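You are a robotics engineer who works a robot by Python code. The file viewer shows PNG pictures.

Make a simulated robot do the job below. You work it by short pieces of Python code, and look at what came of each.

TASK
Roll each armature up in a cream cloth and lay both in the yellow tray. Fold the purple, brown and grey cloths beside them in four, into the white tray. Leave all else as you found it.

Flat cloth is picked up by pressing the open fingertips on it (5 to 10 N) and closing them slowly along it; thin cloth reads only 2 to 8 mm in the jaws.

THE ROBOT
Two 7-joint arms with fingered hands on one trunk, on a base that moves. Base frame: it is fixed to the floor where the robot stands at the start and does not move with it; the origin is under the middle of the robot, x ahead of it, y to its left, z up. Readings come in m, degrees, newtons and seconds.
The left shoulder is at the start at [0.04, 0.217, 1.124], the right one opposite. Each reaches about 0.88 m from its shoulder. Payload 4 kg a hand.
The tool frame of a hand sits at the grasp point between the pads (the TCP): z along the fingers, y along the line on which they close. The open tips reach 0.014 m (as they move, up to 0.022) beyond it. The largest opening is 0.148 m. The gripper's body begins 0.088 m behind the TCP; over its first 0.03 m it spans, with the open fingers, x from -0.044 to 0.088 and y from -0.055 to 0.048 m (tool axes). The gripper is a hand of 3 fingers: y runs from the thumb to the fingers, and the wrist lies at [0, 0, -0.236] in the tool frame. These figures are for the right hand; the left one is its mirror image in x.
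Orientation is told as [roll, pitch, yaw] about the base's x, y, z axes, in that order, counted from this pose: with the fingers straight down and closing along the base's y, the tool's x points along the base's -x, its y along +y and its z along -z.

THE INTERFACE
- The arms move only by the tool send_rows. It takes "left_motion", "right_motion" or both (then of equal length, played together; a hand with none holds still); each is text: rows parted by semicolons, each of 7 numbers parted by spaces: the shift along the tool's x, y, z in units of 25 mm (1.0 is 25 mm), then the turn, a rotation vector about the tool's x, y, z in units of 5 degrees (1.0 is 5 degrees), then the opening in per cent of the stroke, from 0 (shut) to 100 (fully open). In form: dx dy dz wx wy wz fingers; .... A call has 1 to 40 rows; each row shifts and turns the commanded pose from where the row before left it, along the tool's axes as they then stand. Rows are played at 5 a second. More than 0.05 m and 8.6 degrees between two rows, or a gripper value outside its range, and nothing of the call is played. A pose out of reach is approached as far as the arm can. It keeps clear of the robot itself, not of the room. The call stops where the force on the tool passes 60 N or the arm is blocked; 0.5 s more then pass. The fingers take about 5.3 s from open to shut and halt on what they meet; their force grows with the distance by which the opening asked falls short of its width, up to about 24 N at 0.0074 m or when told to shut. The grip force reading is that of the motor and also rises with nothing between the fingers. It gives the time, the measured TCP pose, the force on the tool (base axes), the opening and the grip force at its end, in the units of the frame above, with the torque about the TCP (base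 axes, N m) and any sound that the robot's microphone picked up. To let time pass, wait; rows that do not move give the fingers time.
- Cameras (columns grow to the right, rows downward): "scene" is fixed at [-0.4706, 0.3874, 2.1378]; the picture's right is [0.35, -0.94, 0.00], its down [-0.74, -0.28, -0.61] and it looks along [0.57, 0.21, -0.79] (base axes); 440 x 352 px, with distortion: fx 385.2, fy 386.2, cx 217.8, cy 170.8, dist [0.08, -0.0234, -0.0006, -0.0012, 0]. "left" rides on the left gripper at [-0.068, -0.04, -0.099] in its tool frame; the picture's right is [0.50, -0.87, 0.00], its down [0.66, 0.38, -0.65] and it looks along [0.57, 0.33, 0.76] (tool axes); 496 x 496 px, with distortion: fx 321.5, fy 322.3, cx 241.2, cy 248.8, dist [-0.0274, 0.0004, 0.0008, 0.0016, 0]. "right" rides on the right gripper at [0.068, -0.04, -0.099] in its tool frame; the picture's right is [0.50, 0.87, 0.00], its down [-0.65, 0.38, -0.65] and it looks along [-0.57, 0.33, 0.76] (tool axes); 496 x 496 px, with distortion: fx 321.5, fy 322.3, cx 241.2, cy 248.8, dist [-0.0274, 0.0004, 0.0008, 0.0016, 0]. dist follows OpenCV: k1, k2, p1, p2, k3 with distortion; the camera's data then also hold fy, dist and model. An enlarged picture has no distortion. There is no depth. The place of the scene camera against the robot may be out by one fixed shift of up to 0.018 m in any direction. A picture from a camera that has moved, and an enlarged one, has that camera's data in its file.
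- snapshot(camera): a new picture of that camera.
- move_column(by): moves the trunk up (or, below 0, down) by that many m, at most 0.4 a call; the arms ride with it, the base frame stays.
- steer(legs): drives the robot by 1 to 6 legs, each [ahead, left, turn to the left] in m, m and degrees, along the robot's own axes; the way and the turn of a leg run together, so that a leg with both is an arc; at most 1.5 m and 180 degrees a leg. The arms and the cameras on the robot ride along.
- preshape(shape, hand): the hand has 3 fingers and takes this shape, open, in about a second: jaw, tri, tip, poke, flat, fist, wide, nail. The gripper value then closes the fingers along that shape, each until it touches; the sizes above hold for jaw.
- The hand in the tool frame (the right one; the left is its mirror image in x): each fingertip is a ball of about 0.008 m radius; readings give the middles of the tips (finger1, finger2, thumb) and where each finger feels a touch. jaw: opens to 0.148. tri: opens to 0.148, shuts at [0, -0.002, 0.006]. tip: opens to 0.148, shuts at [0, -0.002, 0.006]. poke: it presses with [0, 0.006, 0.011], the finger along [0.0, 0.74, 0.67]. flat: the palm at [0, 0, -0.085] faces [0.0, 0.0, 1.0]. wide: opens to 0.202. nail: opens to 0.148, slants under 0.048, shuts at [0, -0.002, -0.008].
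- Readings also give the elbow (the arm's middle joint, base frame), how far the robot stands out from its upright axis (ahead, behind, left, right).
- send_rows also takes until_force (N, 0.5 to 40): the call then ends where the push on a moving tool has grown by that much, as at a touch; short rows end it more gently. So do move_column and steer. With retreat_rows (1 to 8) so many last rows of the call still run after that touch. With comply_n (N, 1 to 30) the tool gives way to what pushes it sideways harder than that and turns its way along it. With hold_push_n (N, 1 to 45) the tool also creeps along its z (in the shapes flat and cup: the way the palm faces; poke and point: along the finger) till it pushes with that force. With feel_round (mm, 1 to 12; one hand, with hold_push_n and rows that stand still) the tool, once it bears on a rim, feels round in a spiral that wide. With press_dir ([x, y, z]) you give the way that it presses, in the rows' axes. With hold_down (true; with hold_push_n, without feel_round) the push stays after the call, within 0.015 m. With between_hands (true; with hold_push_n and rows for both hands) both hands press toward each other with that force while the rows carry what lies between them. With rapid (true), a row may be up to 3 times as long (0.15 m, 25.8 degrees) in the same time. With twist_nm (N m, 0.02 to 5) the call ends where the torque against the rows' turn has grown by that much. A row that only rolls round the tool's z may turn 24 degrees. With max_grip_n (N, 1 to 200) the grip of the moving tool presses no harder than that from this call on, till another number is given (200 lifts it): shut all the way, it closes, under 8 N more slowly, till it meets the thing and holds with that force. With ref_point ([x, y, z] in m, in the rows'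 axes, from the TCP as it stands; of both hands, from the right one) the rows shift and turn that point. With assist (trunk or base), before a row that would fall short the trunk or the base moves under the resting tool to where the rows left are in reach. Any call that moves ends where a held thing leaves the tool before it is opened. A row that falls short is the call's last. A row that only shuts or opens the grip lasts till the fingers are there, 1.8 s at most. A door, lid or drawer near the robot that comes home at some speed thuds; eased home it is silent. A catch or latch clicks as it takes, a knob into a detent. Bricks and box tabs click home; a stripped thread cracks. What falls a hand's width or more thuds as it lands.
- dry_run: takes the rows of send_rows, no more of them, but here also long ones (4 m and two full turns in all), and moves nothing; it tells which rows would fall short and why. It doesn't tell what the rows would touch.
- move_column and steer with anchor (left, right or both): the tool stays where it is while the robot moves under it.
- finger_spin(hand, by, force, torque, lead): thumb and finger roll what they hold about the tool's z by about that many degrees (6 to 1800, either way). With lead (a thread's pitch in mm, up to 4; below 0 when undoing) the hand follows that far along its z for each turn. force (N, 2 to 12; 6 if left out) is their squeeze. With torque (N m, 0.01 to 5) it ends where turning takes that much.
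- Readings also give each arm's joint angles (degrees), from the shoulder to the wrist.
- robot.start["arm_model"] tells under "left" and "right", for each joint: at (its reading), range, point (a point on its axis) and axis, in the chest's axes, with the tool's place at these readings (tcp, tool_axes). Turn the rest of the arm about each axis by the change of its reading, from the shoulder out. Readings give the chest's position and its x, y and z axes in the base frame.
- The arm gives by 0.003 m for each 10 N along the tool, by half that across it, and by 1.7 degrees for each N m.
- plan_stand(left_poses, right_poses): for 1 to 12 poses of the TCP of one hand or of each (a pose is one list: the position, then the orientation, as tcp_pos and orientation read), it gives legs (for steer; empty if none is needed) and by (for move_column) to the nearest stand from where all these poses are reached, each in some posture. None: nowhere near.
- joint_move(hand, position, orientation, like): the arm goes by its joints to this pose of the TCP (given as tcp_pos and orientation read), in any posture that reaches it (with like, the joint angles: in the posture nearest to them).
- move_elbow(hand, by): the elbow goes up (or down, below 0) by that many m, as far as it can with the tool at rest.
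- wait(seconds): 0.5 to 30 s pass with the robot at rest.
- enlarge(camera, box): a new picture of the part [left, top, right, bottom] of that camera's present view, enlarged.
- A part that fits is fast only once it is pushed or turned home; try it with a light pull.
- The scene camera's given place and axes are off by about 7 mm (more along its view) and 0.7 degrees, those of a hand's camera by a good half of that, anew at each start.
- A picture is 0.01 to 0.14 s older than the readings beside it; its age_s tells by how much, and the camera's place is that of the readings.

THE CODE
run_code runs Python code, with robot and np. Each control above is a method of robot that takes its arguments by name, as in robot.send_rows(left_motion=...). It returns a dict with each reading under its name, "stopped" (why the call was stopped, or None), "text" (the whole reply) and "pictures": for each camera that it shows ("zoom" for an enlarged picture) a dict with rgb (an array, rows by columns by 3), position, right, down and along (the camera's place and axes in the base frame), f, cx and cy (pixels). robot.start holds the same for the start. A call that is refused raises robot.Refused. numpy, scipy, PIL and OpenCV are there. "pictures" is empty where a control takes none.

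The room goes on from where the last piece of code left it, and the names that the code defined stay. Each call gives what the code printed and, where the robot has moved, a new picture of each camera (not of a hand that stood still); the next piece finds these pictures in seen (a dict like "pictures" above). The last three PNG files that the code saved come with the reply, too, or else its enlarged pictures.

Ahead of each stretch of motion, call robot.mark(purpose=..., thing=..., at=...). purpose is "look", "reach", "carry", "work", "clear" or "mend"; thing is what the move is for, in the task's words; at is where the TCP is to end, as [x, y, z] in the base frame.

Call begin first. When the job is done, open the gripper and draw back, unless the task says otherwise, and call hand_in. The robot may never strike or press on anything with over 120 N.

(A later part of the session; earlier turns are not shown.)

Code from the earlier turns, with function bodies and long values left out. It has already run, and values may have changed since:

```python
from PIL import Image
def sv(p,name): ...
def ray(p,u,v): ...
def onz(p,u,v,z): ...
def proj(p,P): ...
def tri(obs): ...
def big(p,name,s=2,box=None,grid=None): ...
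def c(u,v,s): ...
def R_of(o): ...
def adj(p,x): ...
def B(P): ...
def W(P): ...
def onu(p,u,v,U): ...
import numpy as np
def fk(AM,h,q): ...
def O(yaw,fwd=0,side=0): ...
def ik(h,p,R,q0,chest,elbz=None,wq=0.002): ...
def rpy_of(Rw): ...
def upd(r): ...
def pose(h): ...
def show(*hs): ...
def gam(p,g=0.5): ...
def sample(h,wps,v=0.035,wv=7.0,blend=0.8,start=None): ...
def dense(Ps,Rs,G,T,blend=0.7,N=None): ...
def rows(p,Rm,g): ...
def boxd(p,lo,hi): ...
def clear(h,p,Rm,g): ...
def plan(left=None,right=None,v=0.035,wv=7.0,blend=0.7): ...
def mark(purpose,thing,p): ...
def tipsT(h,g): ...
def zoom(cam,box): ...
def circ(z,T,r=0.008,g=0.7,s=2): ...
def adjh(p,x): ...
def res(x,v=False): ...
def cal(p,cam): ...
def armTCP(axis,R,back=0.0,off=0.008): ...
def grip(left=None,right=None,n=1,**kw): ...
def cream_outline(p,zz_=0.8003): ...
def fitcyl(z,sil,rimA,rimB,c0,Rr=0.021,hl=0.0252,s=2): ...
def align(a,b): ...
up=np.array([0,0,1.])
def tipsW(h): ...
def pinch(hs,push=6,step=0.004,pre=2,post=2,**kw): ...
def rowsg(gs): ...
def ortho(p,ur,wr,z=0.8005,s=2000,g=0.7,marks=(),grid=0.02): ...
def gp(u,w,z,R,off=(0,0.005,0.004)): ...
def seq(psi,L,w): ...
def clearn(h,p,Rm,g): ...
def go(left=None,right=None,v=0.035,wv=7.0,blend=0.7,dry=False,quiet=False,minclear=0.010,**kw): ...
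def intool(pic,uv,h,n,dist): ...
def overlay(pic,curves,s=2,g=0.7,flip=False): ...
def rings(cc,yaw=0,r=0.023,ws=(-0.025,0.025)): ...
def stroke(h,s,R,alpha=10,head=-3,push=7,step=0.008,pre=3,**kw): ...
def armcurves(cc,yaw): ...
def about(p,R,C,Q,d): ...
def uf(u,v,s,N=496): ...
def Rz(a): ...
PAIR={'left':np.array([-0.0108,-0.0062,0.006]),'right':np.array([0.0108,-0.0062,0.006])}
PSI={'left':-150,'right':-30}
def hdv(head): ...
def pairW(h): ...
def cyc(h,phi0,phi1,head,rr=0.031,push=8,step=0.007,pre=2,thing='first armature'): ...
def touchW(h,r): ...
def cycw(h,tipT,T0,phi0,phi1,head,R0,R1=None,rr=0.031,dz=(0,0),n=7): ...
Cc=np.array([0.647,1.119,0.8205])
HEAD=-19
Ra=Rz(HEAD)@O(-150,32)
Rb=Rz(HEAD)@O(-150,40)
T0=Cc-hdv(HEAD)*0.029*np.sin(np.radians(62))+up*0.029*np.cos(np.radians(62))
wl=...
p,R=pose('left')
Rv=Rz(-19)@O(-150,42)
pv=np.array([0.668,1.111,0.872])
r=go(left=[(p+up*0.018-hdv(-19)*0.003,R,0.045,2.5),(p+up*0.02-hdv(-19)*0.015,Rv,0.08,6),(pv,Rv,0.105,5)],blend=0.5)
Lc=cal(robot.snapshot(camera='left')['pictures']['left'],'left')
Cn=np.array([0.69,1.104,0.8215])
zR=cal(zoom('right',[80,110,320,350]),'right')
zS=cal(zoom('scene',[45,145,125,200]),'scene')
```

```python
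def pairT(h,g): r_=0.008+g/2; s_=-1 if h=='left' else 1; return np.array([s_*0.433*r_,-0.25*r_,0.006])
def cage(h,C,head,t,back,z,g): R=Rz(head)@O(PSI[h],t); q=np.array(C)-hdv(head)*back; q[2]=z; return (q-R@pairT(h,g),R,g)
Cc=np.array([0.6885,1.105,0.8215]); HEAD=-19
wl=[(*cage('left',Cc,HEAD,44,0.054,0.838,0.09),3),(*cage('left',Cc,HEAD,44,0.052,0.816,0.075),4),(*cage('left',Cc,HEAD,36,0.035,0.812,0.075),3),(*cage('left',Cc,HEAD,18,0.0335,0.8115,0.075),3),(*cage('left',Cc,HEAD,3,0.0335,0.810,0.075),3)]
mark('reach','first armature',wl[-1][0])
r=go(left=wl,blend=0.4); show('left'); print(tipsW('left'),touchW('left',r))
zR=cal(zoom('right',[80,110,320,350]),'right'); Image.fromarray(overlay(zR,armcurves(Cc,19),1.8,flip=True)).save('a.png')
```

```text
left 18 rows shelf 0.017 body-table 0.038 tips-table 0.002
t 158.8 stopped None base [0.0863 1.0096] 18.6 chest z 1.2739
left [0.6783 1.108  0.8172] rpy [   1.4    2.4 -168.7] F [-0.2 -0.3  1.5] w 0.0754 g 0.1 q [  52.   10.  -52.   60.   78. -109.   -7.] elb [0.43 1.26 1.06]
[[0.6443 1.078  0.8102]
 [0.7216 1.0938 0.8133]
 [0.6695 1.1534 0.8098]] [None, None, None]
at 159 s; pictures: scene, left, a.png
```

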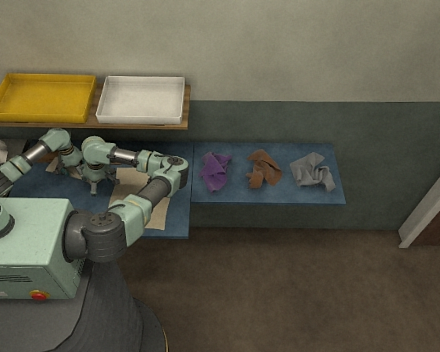

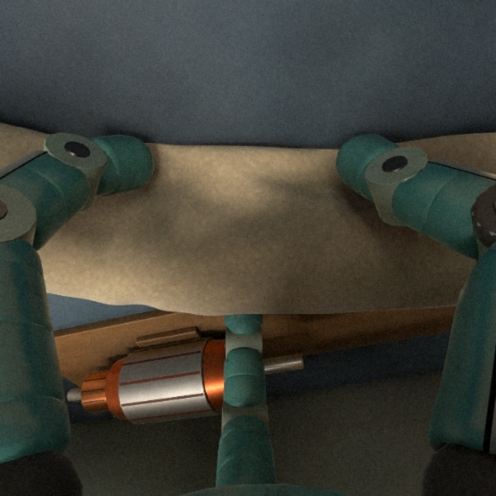

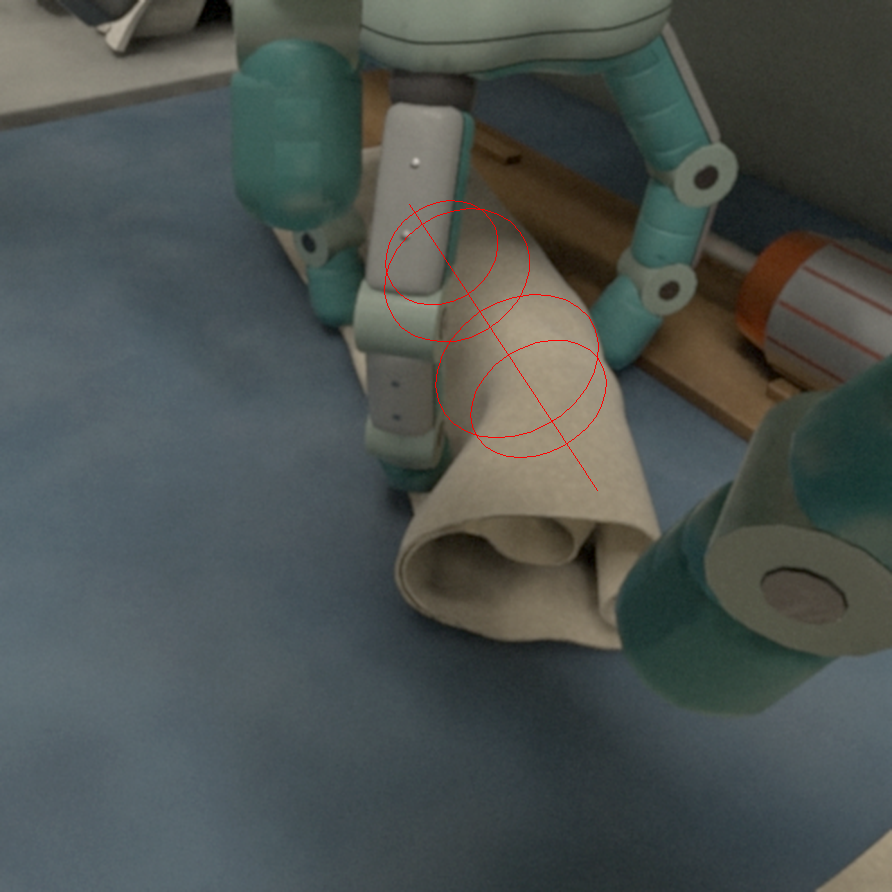

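```python
r=grip(left=0.040,n=2,max_grip_n=13); show('left'); print(tipsW('left'),touchW('left',r))
p,R=pose('left')
mark('carry','first armature',[0.79,1.14,1.17])
r=go(left=[(p+up*0.004-hdv(-19)*0.002,R,None,1.5),(p+up*0.010-hdv(-19)*0.015,Rz(-19)@O(-150,9),None,3)],blend=0.4,minclear=0.006); show('left'); print(tipsW('left'),touchW('left',r))
zR=cal(zoom('right',[80,110,320,350]),'right'); Image.fromarray(overlay(zR,[],1.8,flip=True)).save('a.png')
```

```text
t 161.1 stopped None base [0.0863 1.0096] 18.6 chest z 1.2738
left [0.6785 1.1094 0.8164] rpy [   1.3    2.3 -168.7] F [ 0.3 -0.1 -1.1] w 0.0439 g 12.9 q [  52.   10.  -52.   60.   78. -109.   -7.] elb [0.43 1.26 1.06]
[[0.6575 1.0975 0.8123]
 [0.7121 1.0976 0.8107]
 [0.6739 1.1346 0.8127]] [([0.6627, 1.0961, 0.8157], [0.0052, -0.0013, 0.0034]), ([0.7068, 1.1005, 0.8141], [-0.0053, 0.0029, 0.0033]), None]
left 6 rows shelf 0.011 body-table 0.077 tips-table 0.002
t 162.8 stopped None base [0.0863 1.0096] 18.6 chest z 1.2739
left [0.6642 1.1138 0.829 ] rpy [   4.5    8.  -168.6] F [ 0.4  0.2 -5.7] w 0.0376 g 1.2 q [  47.   16.  -52.   76.   76. -109.   -1.] elb [0.41 1.3  1.05]
[[0.6446 1.0998 0.8213]
 [0.6975 1.1012 0.8265]
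 [0.6592 1.1396 0.8211]] [None, ([0.6924, 1.1049, 0.8284], [-0.0051, 0.0037, 0.0019]), None]
at 163 s; pictures: scene, left, a.png
```

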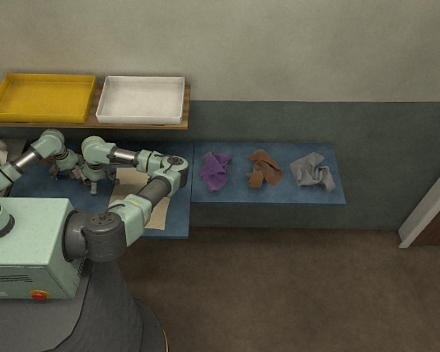

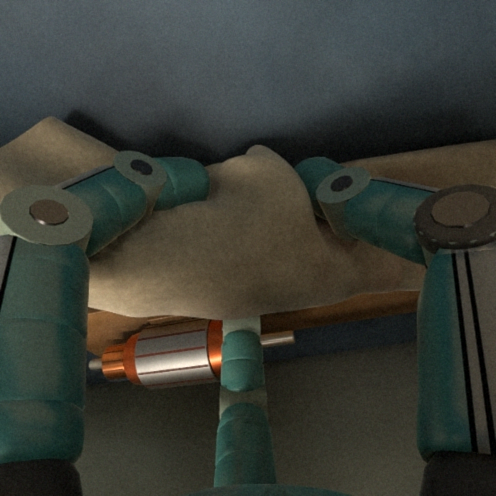

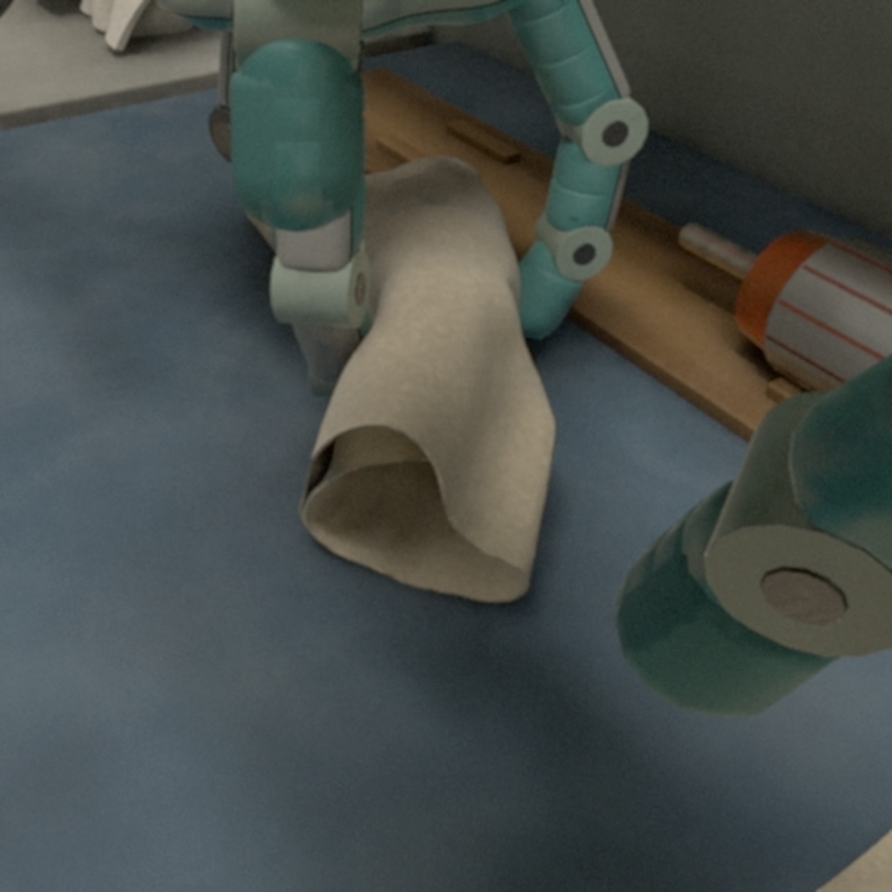

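```python
Rt=O(-150,16)
wl=[(np.array([0.545,1.15,0.85]),Rz(-10)@O(-150,12),0.035,6),(np.array([0.525,1.15,0.98]),O(-150,14),0.035,5),(np.array([0.545,1.145,1.20]),Rt,0.035,7),(np.array([0.60,1.143,1.245]),Rt,0.035,2.5),(np.array([0.775,1.142,1.232]),Rt,0.035,6)]
pr,Rr=pose('right'); Rq=O(-30,25); pq=np.array([0.53,0.87,0.93])
wr=[(np.array([0.53,0.90,0.93]),O(-5,14),None,6),(pq,Rq,None,5),(pq,Rq,None,7),(pq,Rq,None,2.5),(pq,Rq,None,6)]
D=go(left=wl,right=wr,dry=True)
```

```text
left 29 rows shelf 0.010 body-table 0.088 tips-table 0.013
right 29 rows shelf 0.070 body-table 0.172 tips-table 0.100
every row is in reach
left fingertips at the last pose, as now bent (base frame): [[0.347, 1.309, 1.221], [0.387, 1.343, 1.233], [0.333, 1.353, 1.22]]
right fingertips at the last pose, as now bent (base frame): [[0.181, 1.029, 0.915], [0.254, 1.012, 0.944], [0.208, 0.953, 0.915]]
at 163 s; pictures: scene
```

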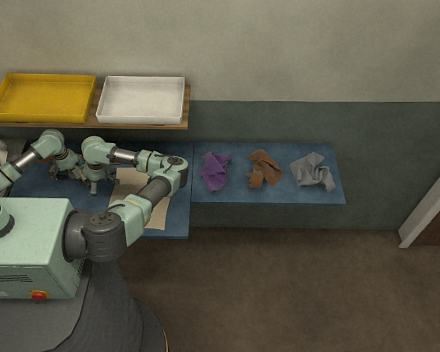

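```python
wl=[(np.array([0.60,1.135,0.832]),Rz(-14)@O(-150,14),0.036,3.5),(np.array([0.545,1.15,0.85]),Rz(-5)@O(-150,14),0.034,3),(np.array([0.53,1.15,0.885]),O(-150,14),0.034,2)]
wr=[(np.array([0.535,0.92,0.93]),O(5,14),None,3.5),(np.array([0.53,0.885,0.93]),O(-15,20),None,3),(pq,Rq,None,2.5)]
mark('carry','first armature',[0.795,1.142,1.165])
r=go(left=wl,right=wr,minclear=0.006); show(); print(tipsW('left'),touchW('left',r))
zS=cal(zoom('scene',[20,135,120,205]),'scene'); Image.fromarray(overlay(zS,[],2,g=0.8)).save('c.png')
```

```text
left 12 rows shelf 0.010 body-table 0.088 tips-table 0.013
right 12 rows shelf 0.070 body-table 0.172 tips-table 0.100
t 167.0 stopped None base [0.0863 1.0095] 18.6 chest z 1.2743
left [0.5293 1.1505 0.8859] rpy [   7.3   11.9 -149.2] F [ 1.  -0.2 -3.4] w 0.034 g 0.4 q [  40.   32.  -56.  120.   89. -132.   54.] elb [0.35 1.39 1.04]
right [0.5295 0.8712 0.9301] rpy [ 13.1 -21.4 -32.6] F [ 0.1 -0.1 -1.2] w 0.0754 g 0.1 q [  67.   37.  -90.  130.   78. -112.   68.] elb [0.41 0.59 1.15]
[[0.5194 1.1311 0.8773]
 [0.5594 1.1485 0.8865]
 [0.5174 1.1748 0.8754]] [None, ([0.5551, 1.1533, 0.8856], [-0.0043, 0.0048, -0.0009]), None]
at 167 s; pictures: scene, right, left, c.png
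```

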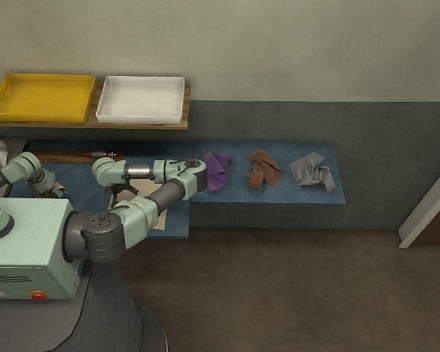

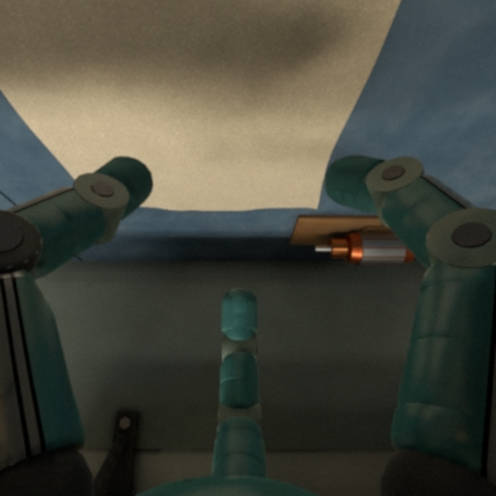

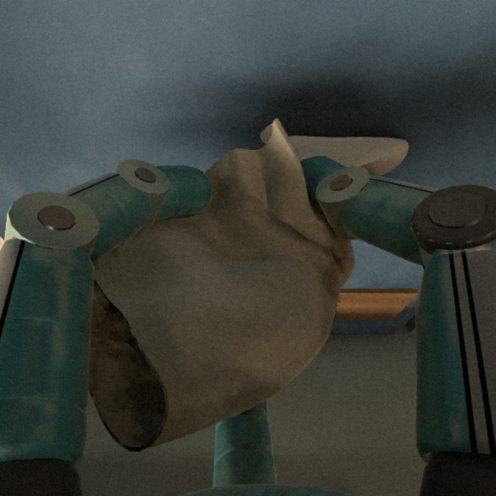

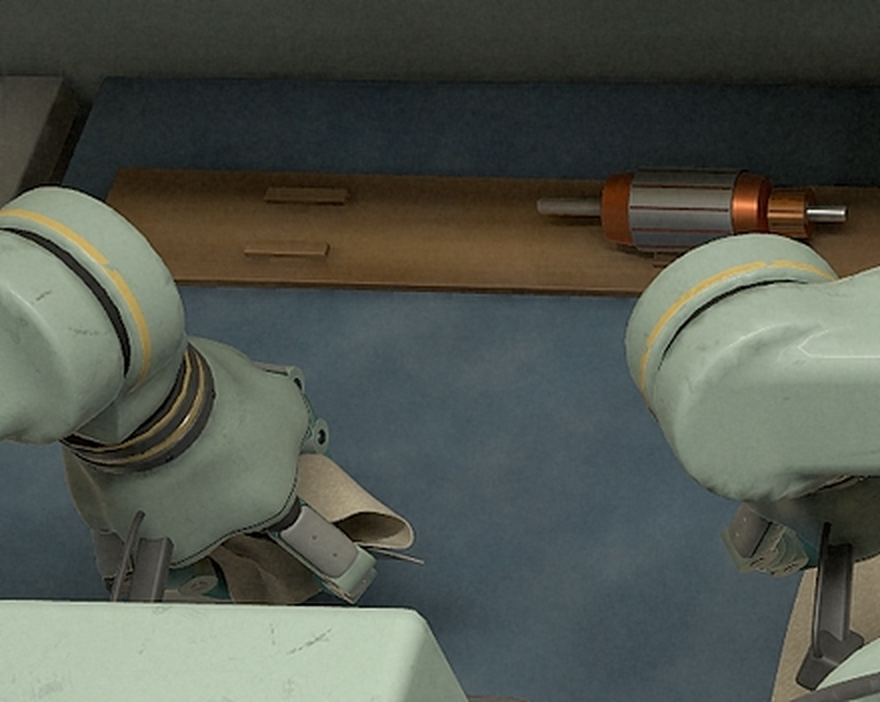

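```python
Lc=cal(seen['left'],'left')
Image.fromarray(overlay(Lc,[],2,g=0.6,flip=True)).save('a.png')
zS=cal(zoom('scene',[25,165,85,205]),'scene'); Image.fromarray(overlay(zS,[],2,g=0.7)).save('c.png')
for uv in [(407,143),(300,136),(385,172)]: print(B(onz(Lc,*uv,0.802)))
```

```text
[0.5546 1.2467 0.802 ]
[0.5501 1.1832 0.802 ]
[0.5768 1.2417 0.802 ]
at 167 s; pictures: a.png, c.png
```

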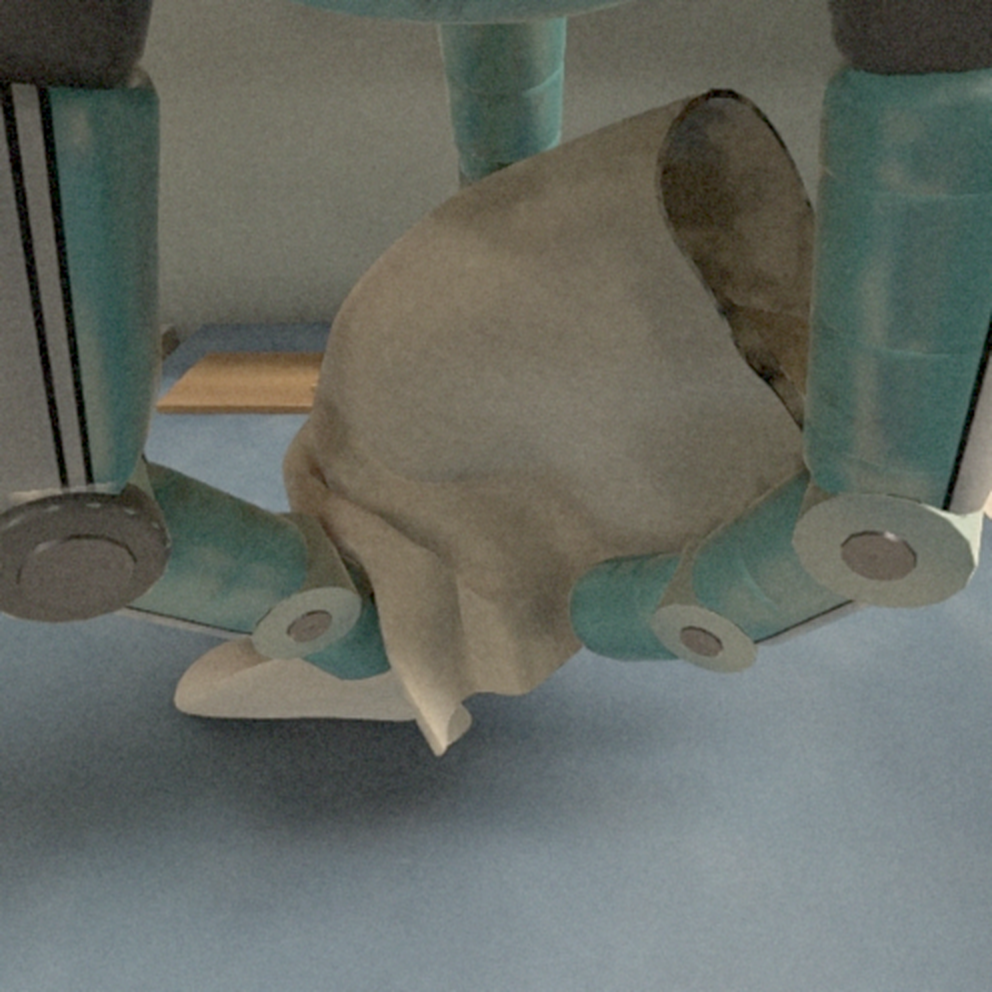

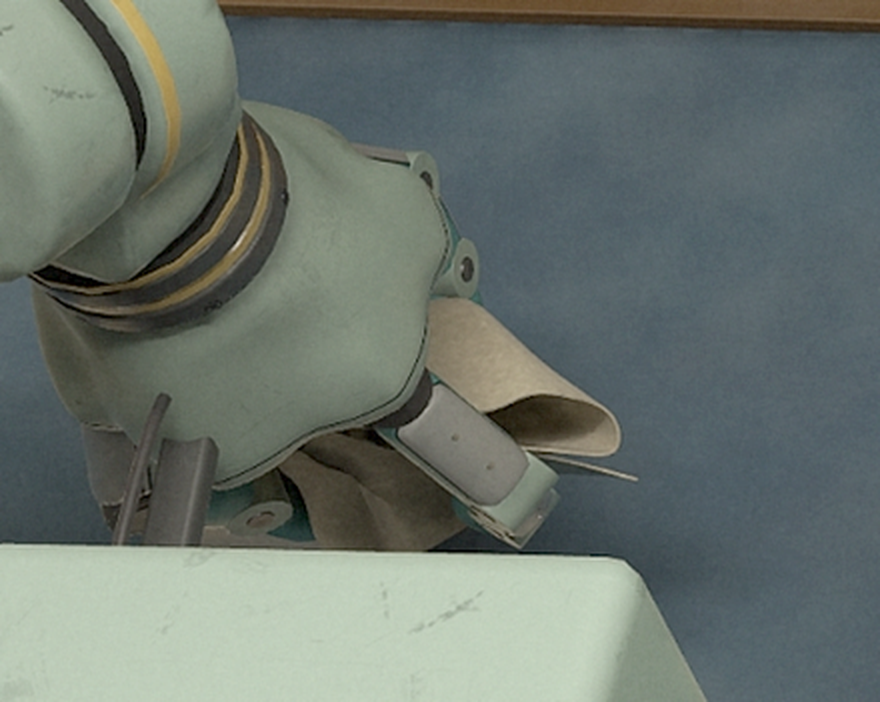

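```python
wl=[(np.array([0.533,1.130,0.872]),O(-150,11),None),(np.array([0.536,1.113,0.850]),O(-150,7),None),(np.array([0.538,1.105,0.828]),O(-150,4),None),(np.array([0.538,1.104,0.820]),O(-150,3),None)]
mark('mend','first armature',wl[-1][0])
r=go(left=wl,v=0.008); show('left'); print(tipsW('left'),touchW('left',r))
Lc=cal(robot.snapshot(camera='left')['pictures']['left'],'left'); Image.fromarray(overlay(Lc,[],2,g=0.6,flip=True)).save('a.png')
zS=cal(zoom('scene',[20,160,110,215]),'scene'); Image.fromarray(overlay(zS,[],2,g=0.7)).save('c.png')
```

```text
left 13 rows shelf 0.081 body-table 0.080 tips-table 0.006
t 170.2 stopped None base [0.0863 1.0095] 18.6 chest z 1.2739
left [0.538  1.1033 0.8198] rpy [   1.5    2.9 -150.3] F [-0.2 -1.7 -0.3] w 0.034 g 0.8 q [  39.   21.  -57.  100.   87. -128.   44.] elb [0.36 1.33 1.01]
[[0.5255 1.0819 0.8126]
 [0.5676 1.1011 0.8148]
 [0.5251 1.1257 0.8119]] [None, ([0.563, 1.1057, 0.817], [-0.0046, 0.0046, 0.0023]), None]
at 170 s; pictures: scene, left, a.png, c.png
```

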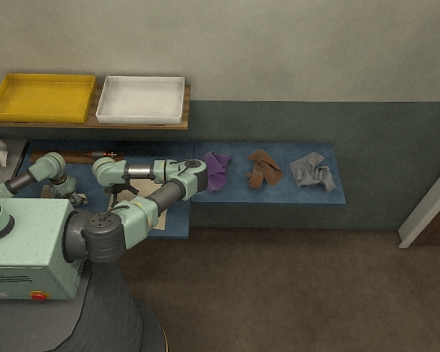

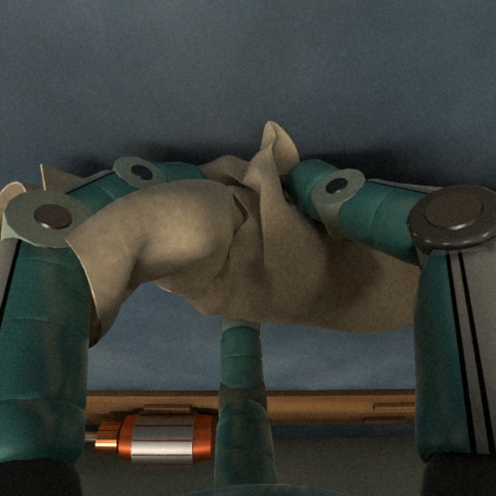

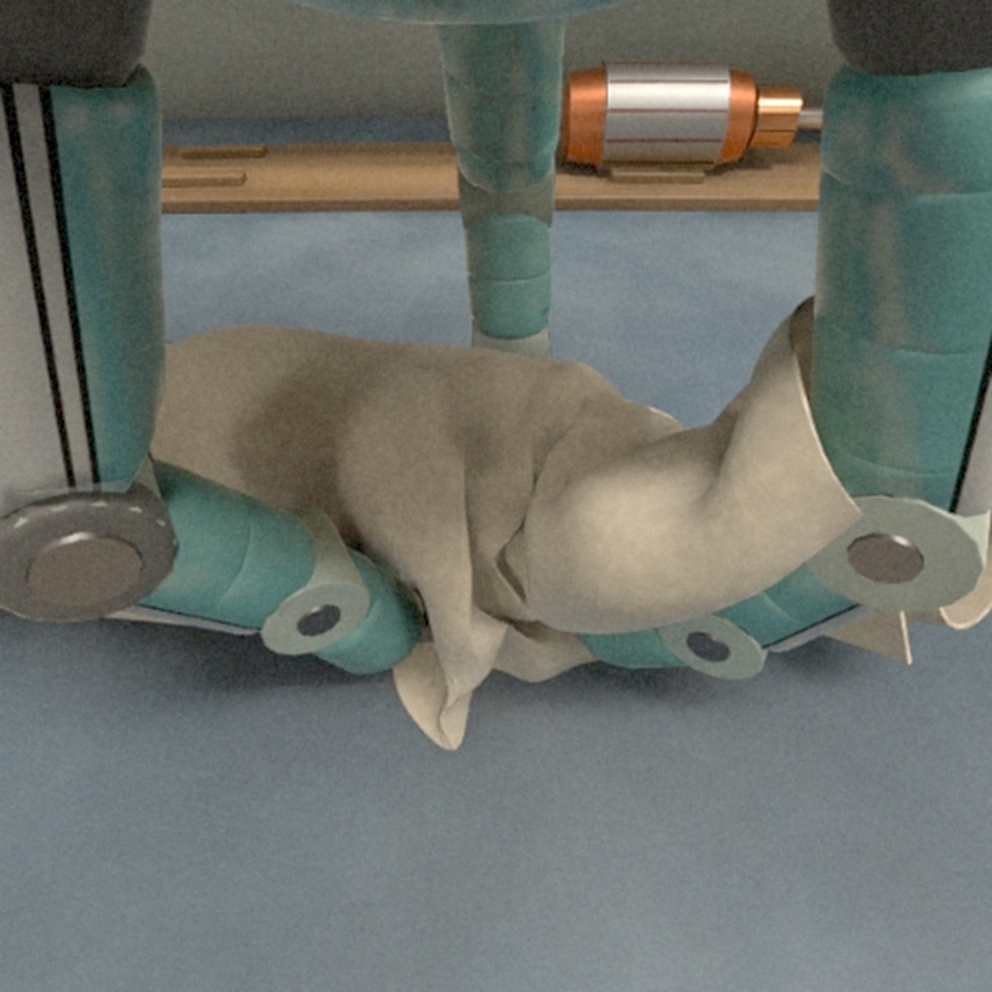

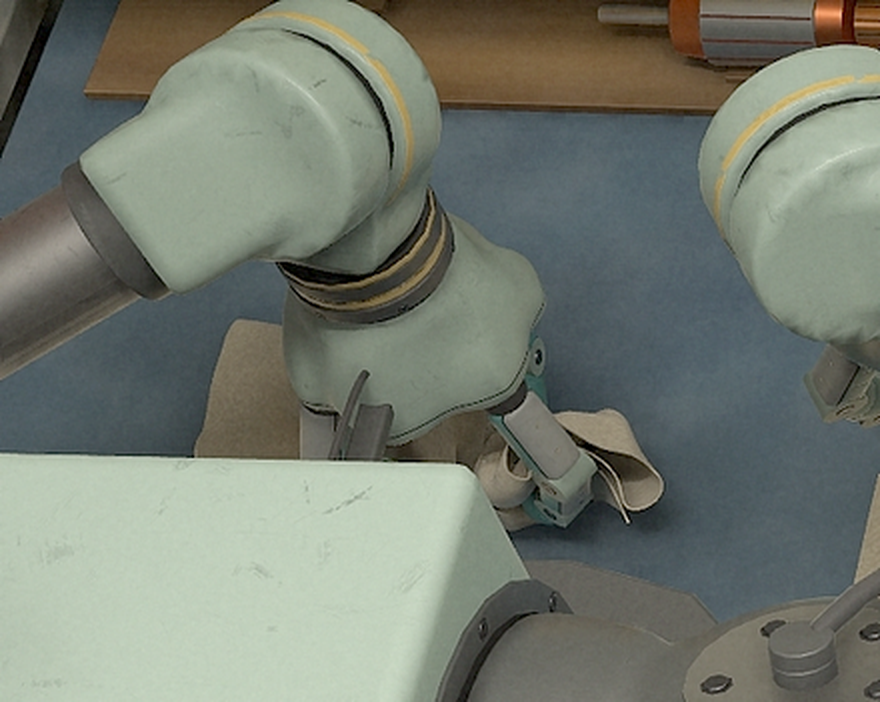

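```python
p,R=pose('left'); pv=np.array([0.525,1.125,0.90]); Rv=O(-150,8)
mark('clear','first armature',pv)
r=go(left=[(p-up*0.002,R,0.06,5),(p+up*0.002,R,0.085,5),(p+up*0.05,R,0.10,4),(pv,Rv,0.11,3)],blend=0.4); show('left')
Lc=cal(robot.snapshot(camera='left')['pictures']['left'],'left'); Image.fromarray(overlay(Lc,[],2,g=0.7,flip=True)).save('a.png')
Image.fromarray(ortho(Lc,(0.46,0.70),(0.96,1.30),s=2800,z=0.82)).save('b.png')
zS=cal(zoom('scene',[20,160,110,215]),'scene'); Image.fromarray(overlay(zS,[],2,g=0.7)).save('c.png')
```

```text
left 19 rows shelf 0.066 body-table 0.078 tips-table 0.003
t 175.9 stopped None base [0.0863 1.0096] 18.6 chest z 1.2732
left [0.5246 1.1258 0.899 ] rpy [   3.7    6.7 -149.6] F [ 0.3 -0.1  0.2] w 0.1092 g 0.0 q [  48.   29.  -61.  116.  101. -136.   62.] elb [0.39 1.37 1.06]
at 176 s; pictures: scene, left, a.png, b.png, c.png
```

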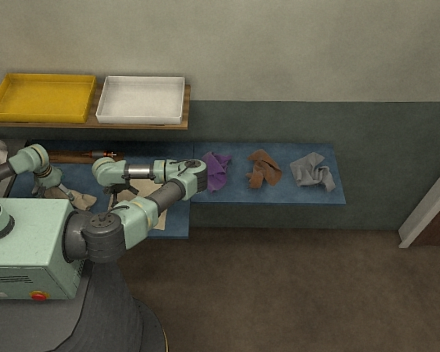

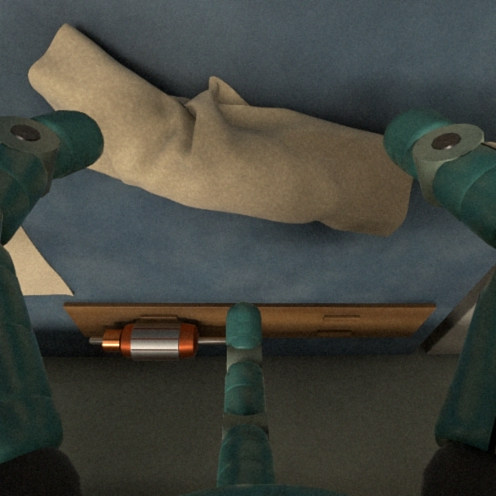

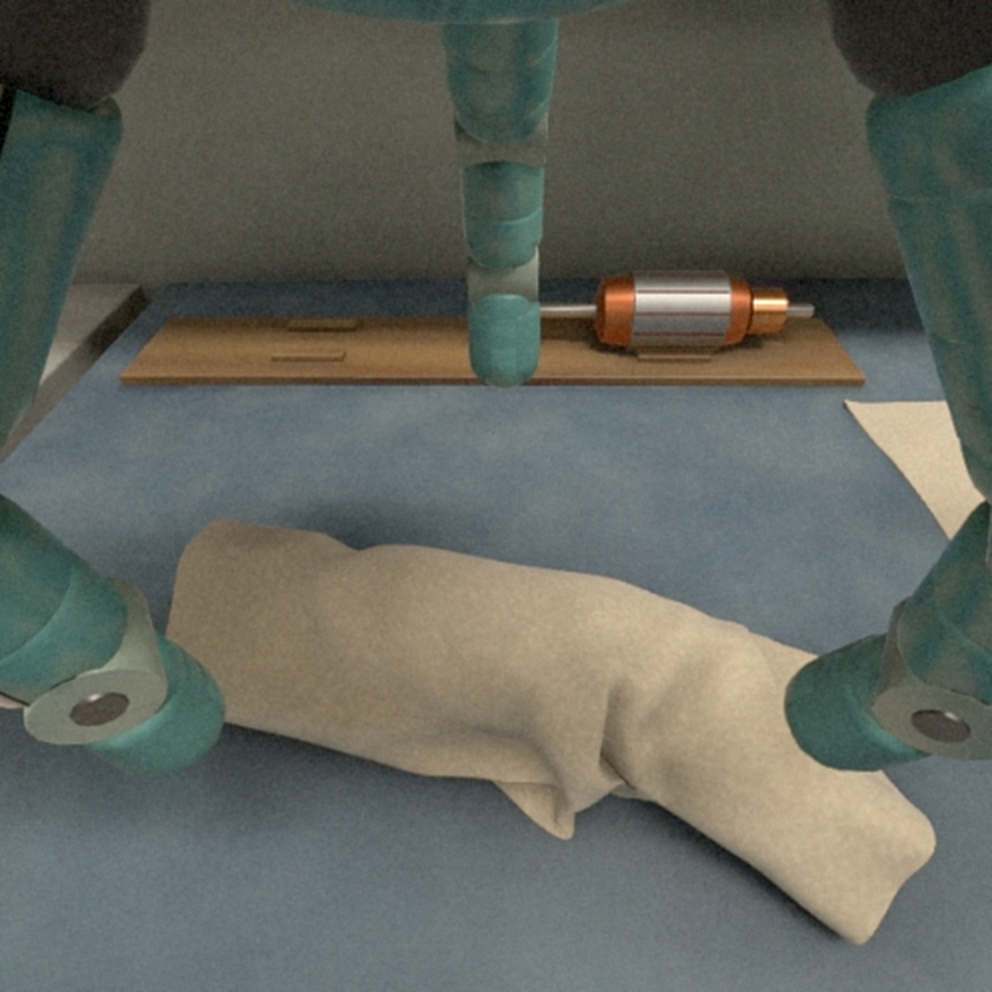

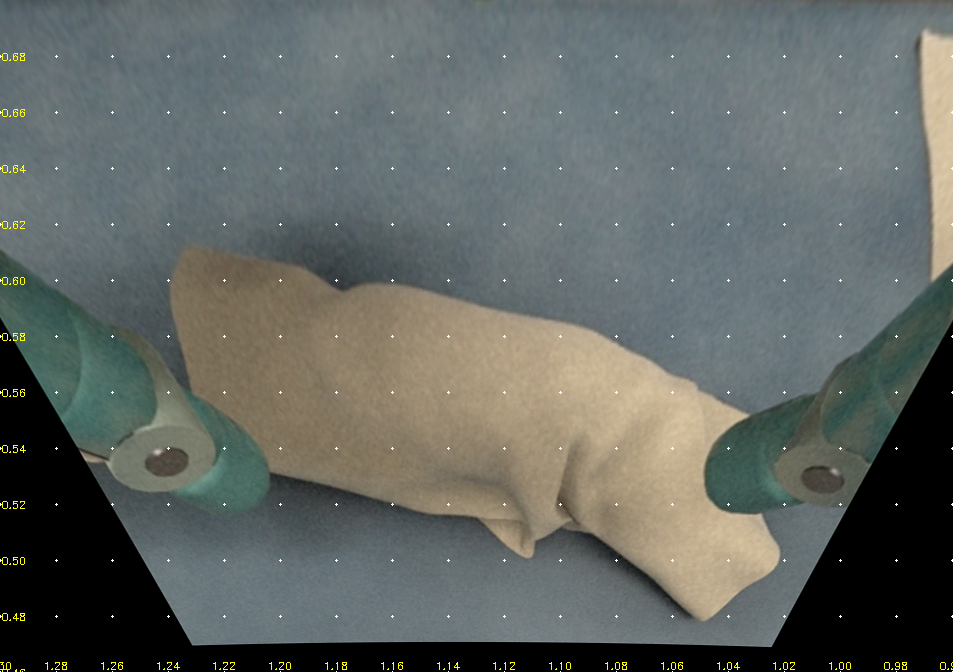

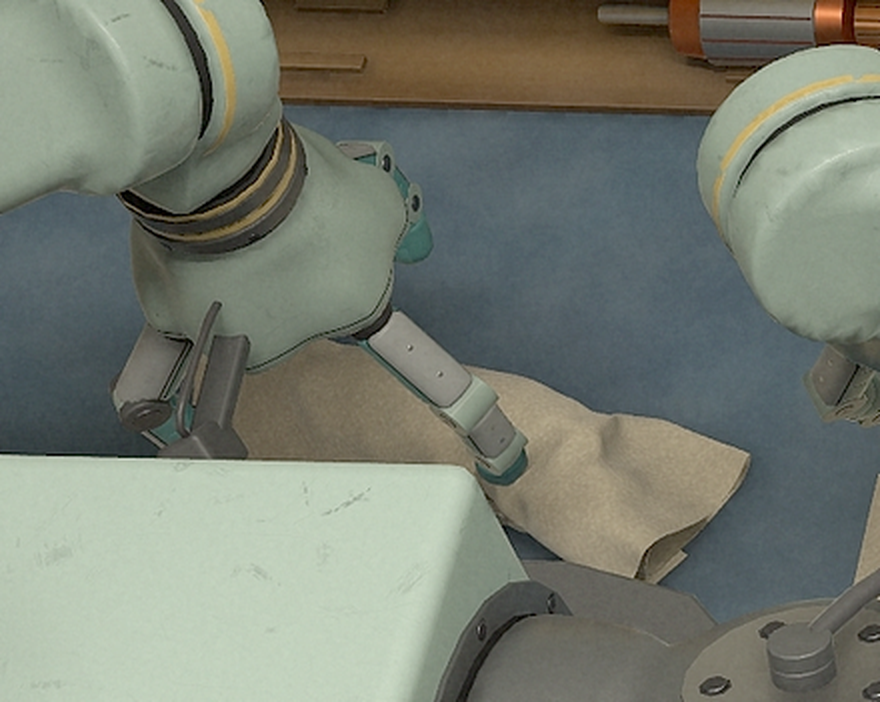

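```python
Cc=np.array([0.558,1.13,0.8215]); HEAD=-11; ax_=np.array([-np.sin(np.radians(HEAD)),np.cos(np.radians(HEAD)),0])
gL=Cc+ax_*0.077-hdv(HEAD)*0.003; gR=Cc-ax_*0.077-hdv(HEAD)*0.005; gL[2]=gR[2]=0.868
RL_=Rz(HEAD)@O(-180); RR_=Rz(HEAD)@O(0)
wl=[(np.array([0.548,1.19,0.89]),O(-175,4),0.10,5),(gL,RL_,0.096,4)]
wr=[(np.array([0.533,0.99,0.905]),O(-18,8),0.09,5),(gR,RR_,0.096,4)]
mark('reach','first armature',gL)
r=go(left=wl,right=wr); show()
Pc=lambda cam: cal(robot.snapshot(camera=cam)['pictures'][cam],cam)
Lc=Pc('left'); Rc=Pc('right')
def tipmarks(h,z=0.809): return [np.r_[t[:2],z] for t in tipsW(h)]
Image.fromarray(overlay(Lc,armcurves(Cc,11)+tipmarks('left'),1.8,flip=True)).save('a.png'); Image.fromarray(overlay(Rc,armcurves(Cc,11)+tipmarks('right'),1.8,flip=True)).save('b.png')
```

```text
left 12 rows shelf 0.021 body-table 0.128 tips-table 0.054
right 12 rows shelf 0.052 body-table 0.128 tips-table 0.054
t 179.5 stopped None base [0.0863 1.0096] 18.6 chest z 1.2735
left [0.5705 1.2059 0.8662] rpy [  0.4   0.3 169. ] F [-0.2 -0.3  0.2] w 0.0952 g 0.1 q [  41.   30.  -45.   99.  101. -136.   -4.] elb [0.36 1.39 1.04]
right [0.5384 1.0555 0.8677] rpy [ -0.2  -0.1 -10.9] F [ 0.  -0.5  0. ] w 0.0956 g 0.0 q [  66.    5.  -87.   86.  100. -108.   36.] elb [0.46 0.79 1.12]
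at 180 s; pictures: scene, right, left, a.png, b.png
```

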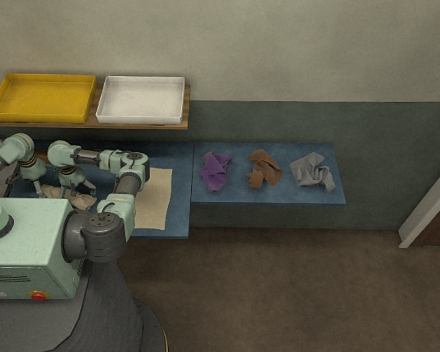

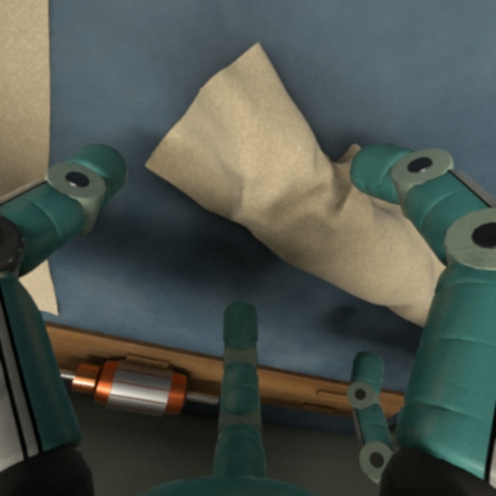

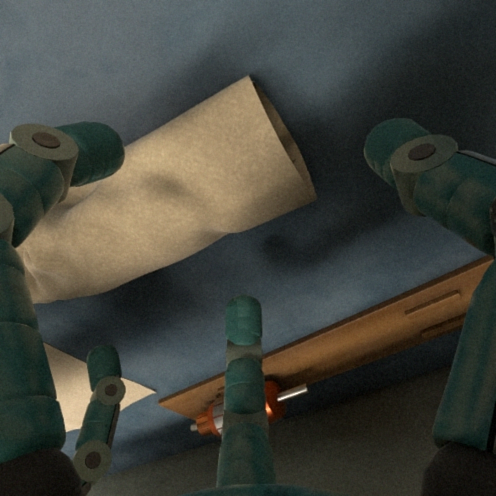

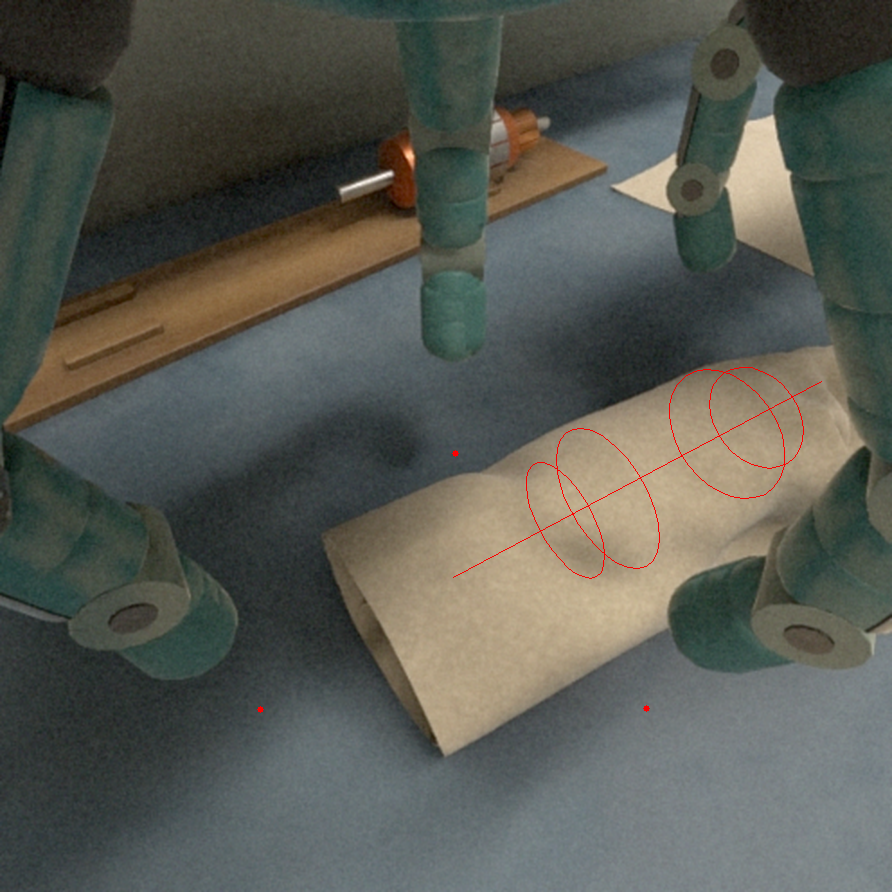

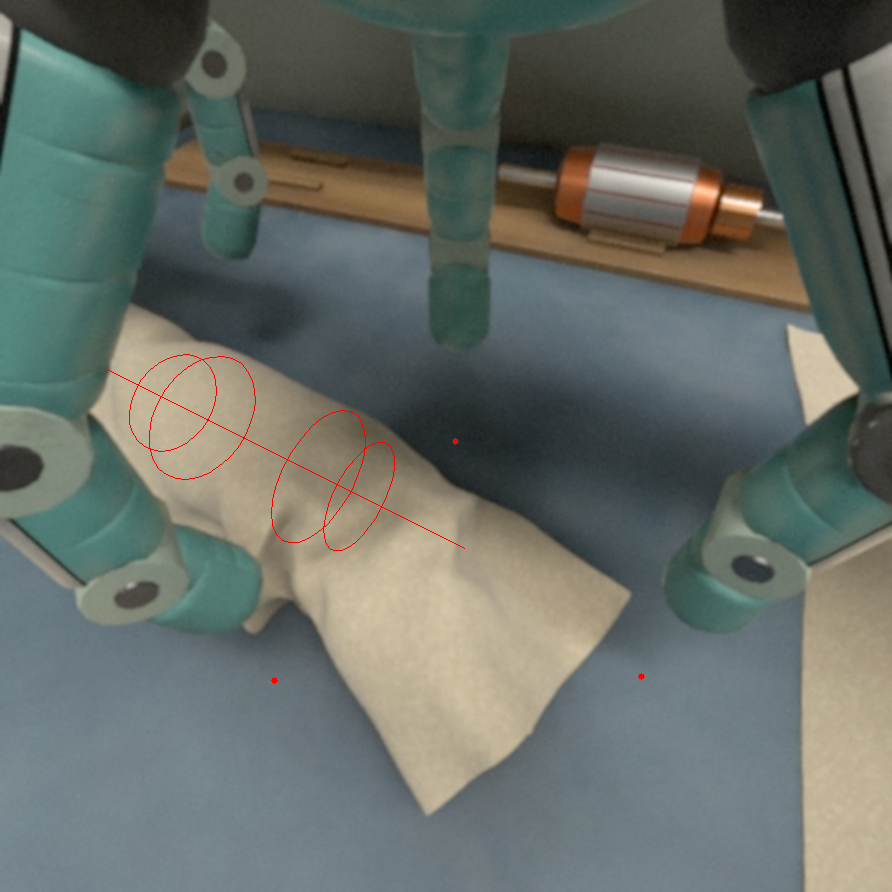

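```python
gL=Cc+ax_*0.075+hdv(HEAD)*0.0; gR=Cc-ax_*0.075-hdv(HEAD)*0.002; gL[2]=0.8172; gR[2]=0.8158
mark('reach','first armature',gL)
r=go(left=[(gL,RL_,0.096,4)],right=[(gR,RR_,0.096,4)]); show()
r=grip(left=0,right=0,n=3,max_grip_n=200); show()
for h in ('left','right'): print(tipsW(h),touchW(h,r))
```

```text
left 7 rows shelf 0.022 body-table 0.078 tips-table 0.004
right 7 rows shelf 0.052 body-table 0.076 tips-table 0.002
t 181.3 stopped None base [0.0863 1.0096] 18.6 chest z 1.2738
left [0.5718 1.2034 0.8177] rpy [  0.    0.1 169. ] F [-0.3 -0.2  0.8] w 0.0952 g 0.0 q [  35.   26.  -42.   93.   89. -130.  -14.] elb [0.34 1.37 1.01]
right [0.5419 1.0569 0.8161] rpy [  0.1   0.1 -10.9] F [ 0.3 -0.7  0.4] w 0.0956 g 0.1 q [  60.    4.  -87.   79.   92. -103.   28.] elb [0.44 0.8  1.09]
t 186.3 stopped None base [0.0863 1.0096] 18.6 chest z 1.2738
left [0.5722 1.2037 0.8183] rpy [  0.    0.1 169. ] F [-0.2  1.1  2.7] w 0.0 g 23.9 q [  36.   26.  -42.   93.   89. -130.  -14.] elb [0.34 1.36 1.01]
right [0.5419 1.0568 0.8168] rpy [  0.1   0.  -11. ] F [ 0.6 -0.4  2.9] w 0.0 g 24.2 q [  60.    4.  -87.   79.   92. -103.   28.] elb [0.44 0.8  1.09]
[[0.5637 1.1991 0.8105]
 [0.58   1.1972 0.811 ]
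 [0.5739 1.2093 0.8111]] [None, None, ([0.5743, 1.2075, 0.8192], [0.0003, -0.0018, 0.0081])]
[[0.5347 1.0652 0.8101]
 [0.5519 1.0629 0.811 ]
 [0.5408 1.053  0.8105]] [None, None, None]
at 186 s; pictures: scene, right, left
```

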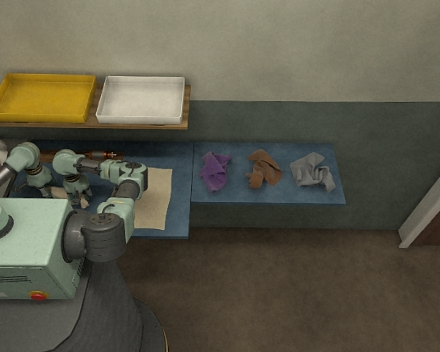

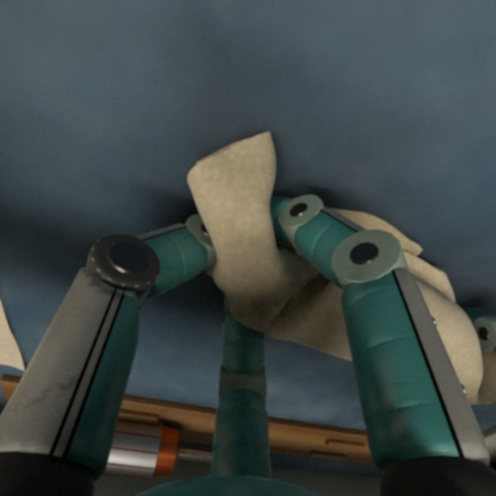

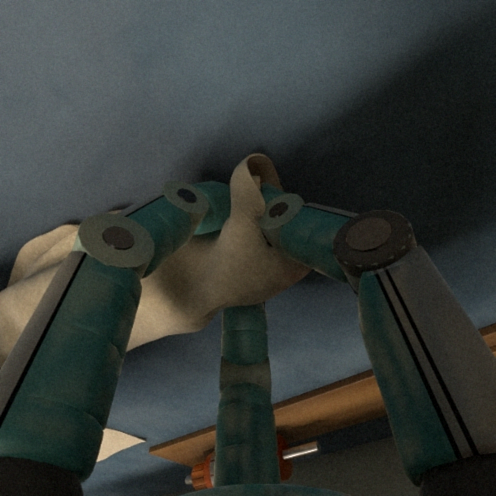

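```python
def two(C,head,t,half=0.0752):
    a=np.array([-np.sin(np.radians(head)),np.cos(np.radians(head)),0]); RL=Rz(head)@O(-180,t); RR=Rz(head)@O(0,t); o=np.array([0,0,0.0])
    return (np.array(C)+a*half,RL,None),(np.array(C)-a*half,RR,None)
def two_path(L,**k):
    ws=[two(*l[:3],**k) for l in L]
    return dict(left=[w[0]+tuple(l[3:]) for w,l in zip(ws,L)],right=[w[1]+tuple(l[3:]) for w,l in zip(ws,L)])
mark('carry','first armature',[0.80,1.217,1.165])
r=go(**two_path([([0.556,1.130,0.83],-11,0,2),([0.54,1.135,0.85],-3,4,4)])); show()
for h in ('left','right'): print(tipsW(h),touchW(h,r))
zS=cal(zoom('scene',[20,160,110,215]),'scene'); Image.fromarray(overlay(zS,[],2,g=0.7)).save('c.png')
```

```text
left 9 rows shelf 0.041 body-table 0.079 tips-table 0.005
right 9 rows shelf 0.064 body-table 0.077 tips-table 0.003
t 188.9 stopped None base [0.0863 1.0096] 18.6 chest z 1.2738
left [0.544  1.2098 0.8493] rpy [ -0.3   3.8 177. ] F [ 0.5  1.  -2.5] w 0.0 g 23.8 q [  35.   32.  -44.  107.   94. -132.    4.] elb [0.33 1.4  1.02]
right [0.536  1.0598 0.8486] rpy [ 0.1 -3.9 -3. ] F [ 0.  -1.4 -4.1] w 0.0 g 23.8 q [  63.    5.  -88.   88.   93. -106.   29.] elb [0.45 0.79 1.11]
[[0.5364 1.203  0.8407]
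 [0.5531 1.2044 0.8426]
 [0.5454 1.2156 0.8422]] [None, None, ([0.5458, 1.2115, 0.8486], [0.0004, -0.0041, 0.0064])]
[[0.5282 1.0671 0.8413]
 [0.5454 1.0672 0.8434]
 [0.5358 1.0559 0.8423]] [None, None, None]
at 189 s; pictures: scene, right, left, c.png
```

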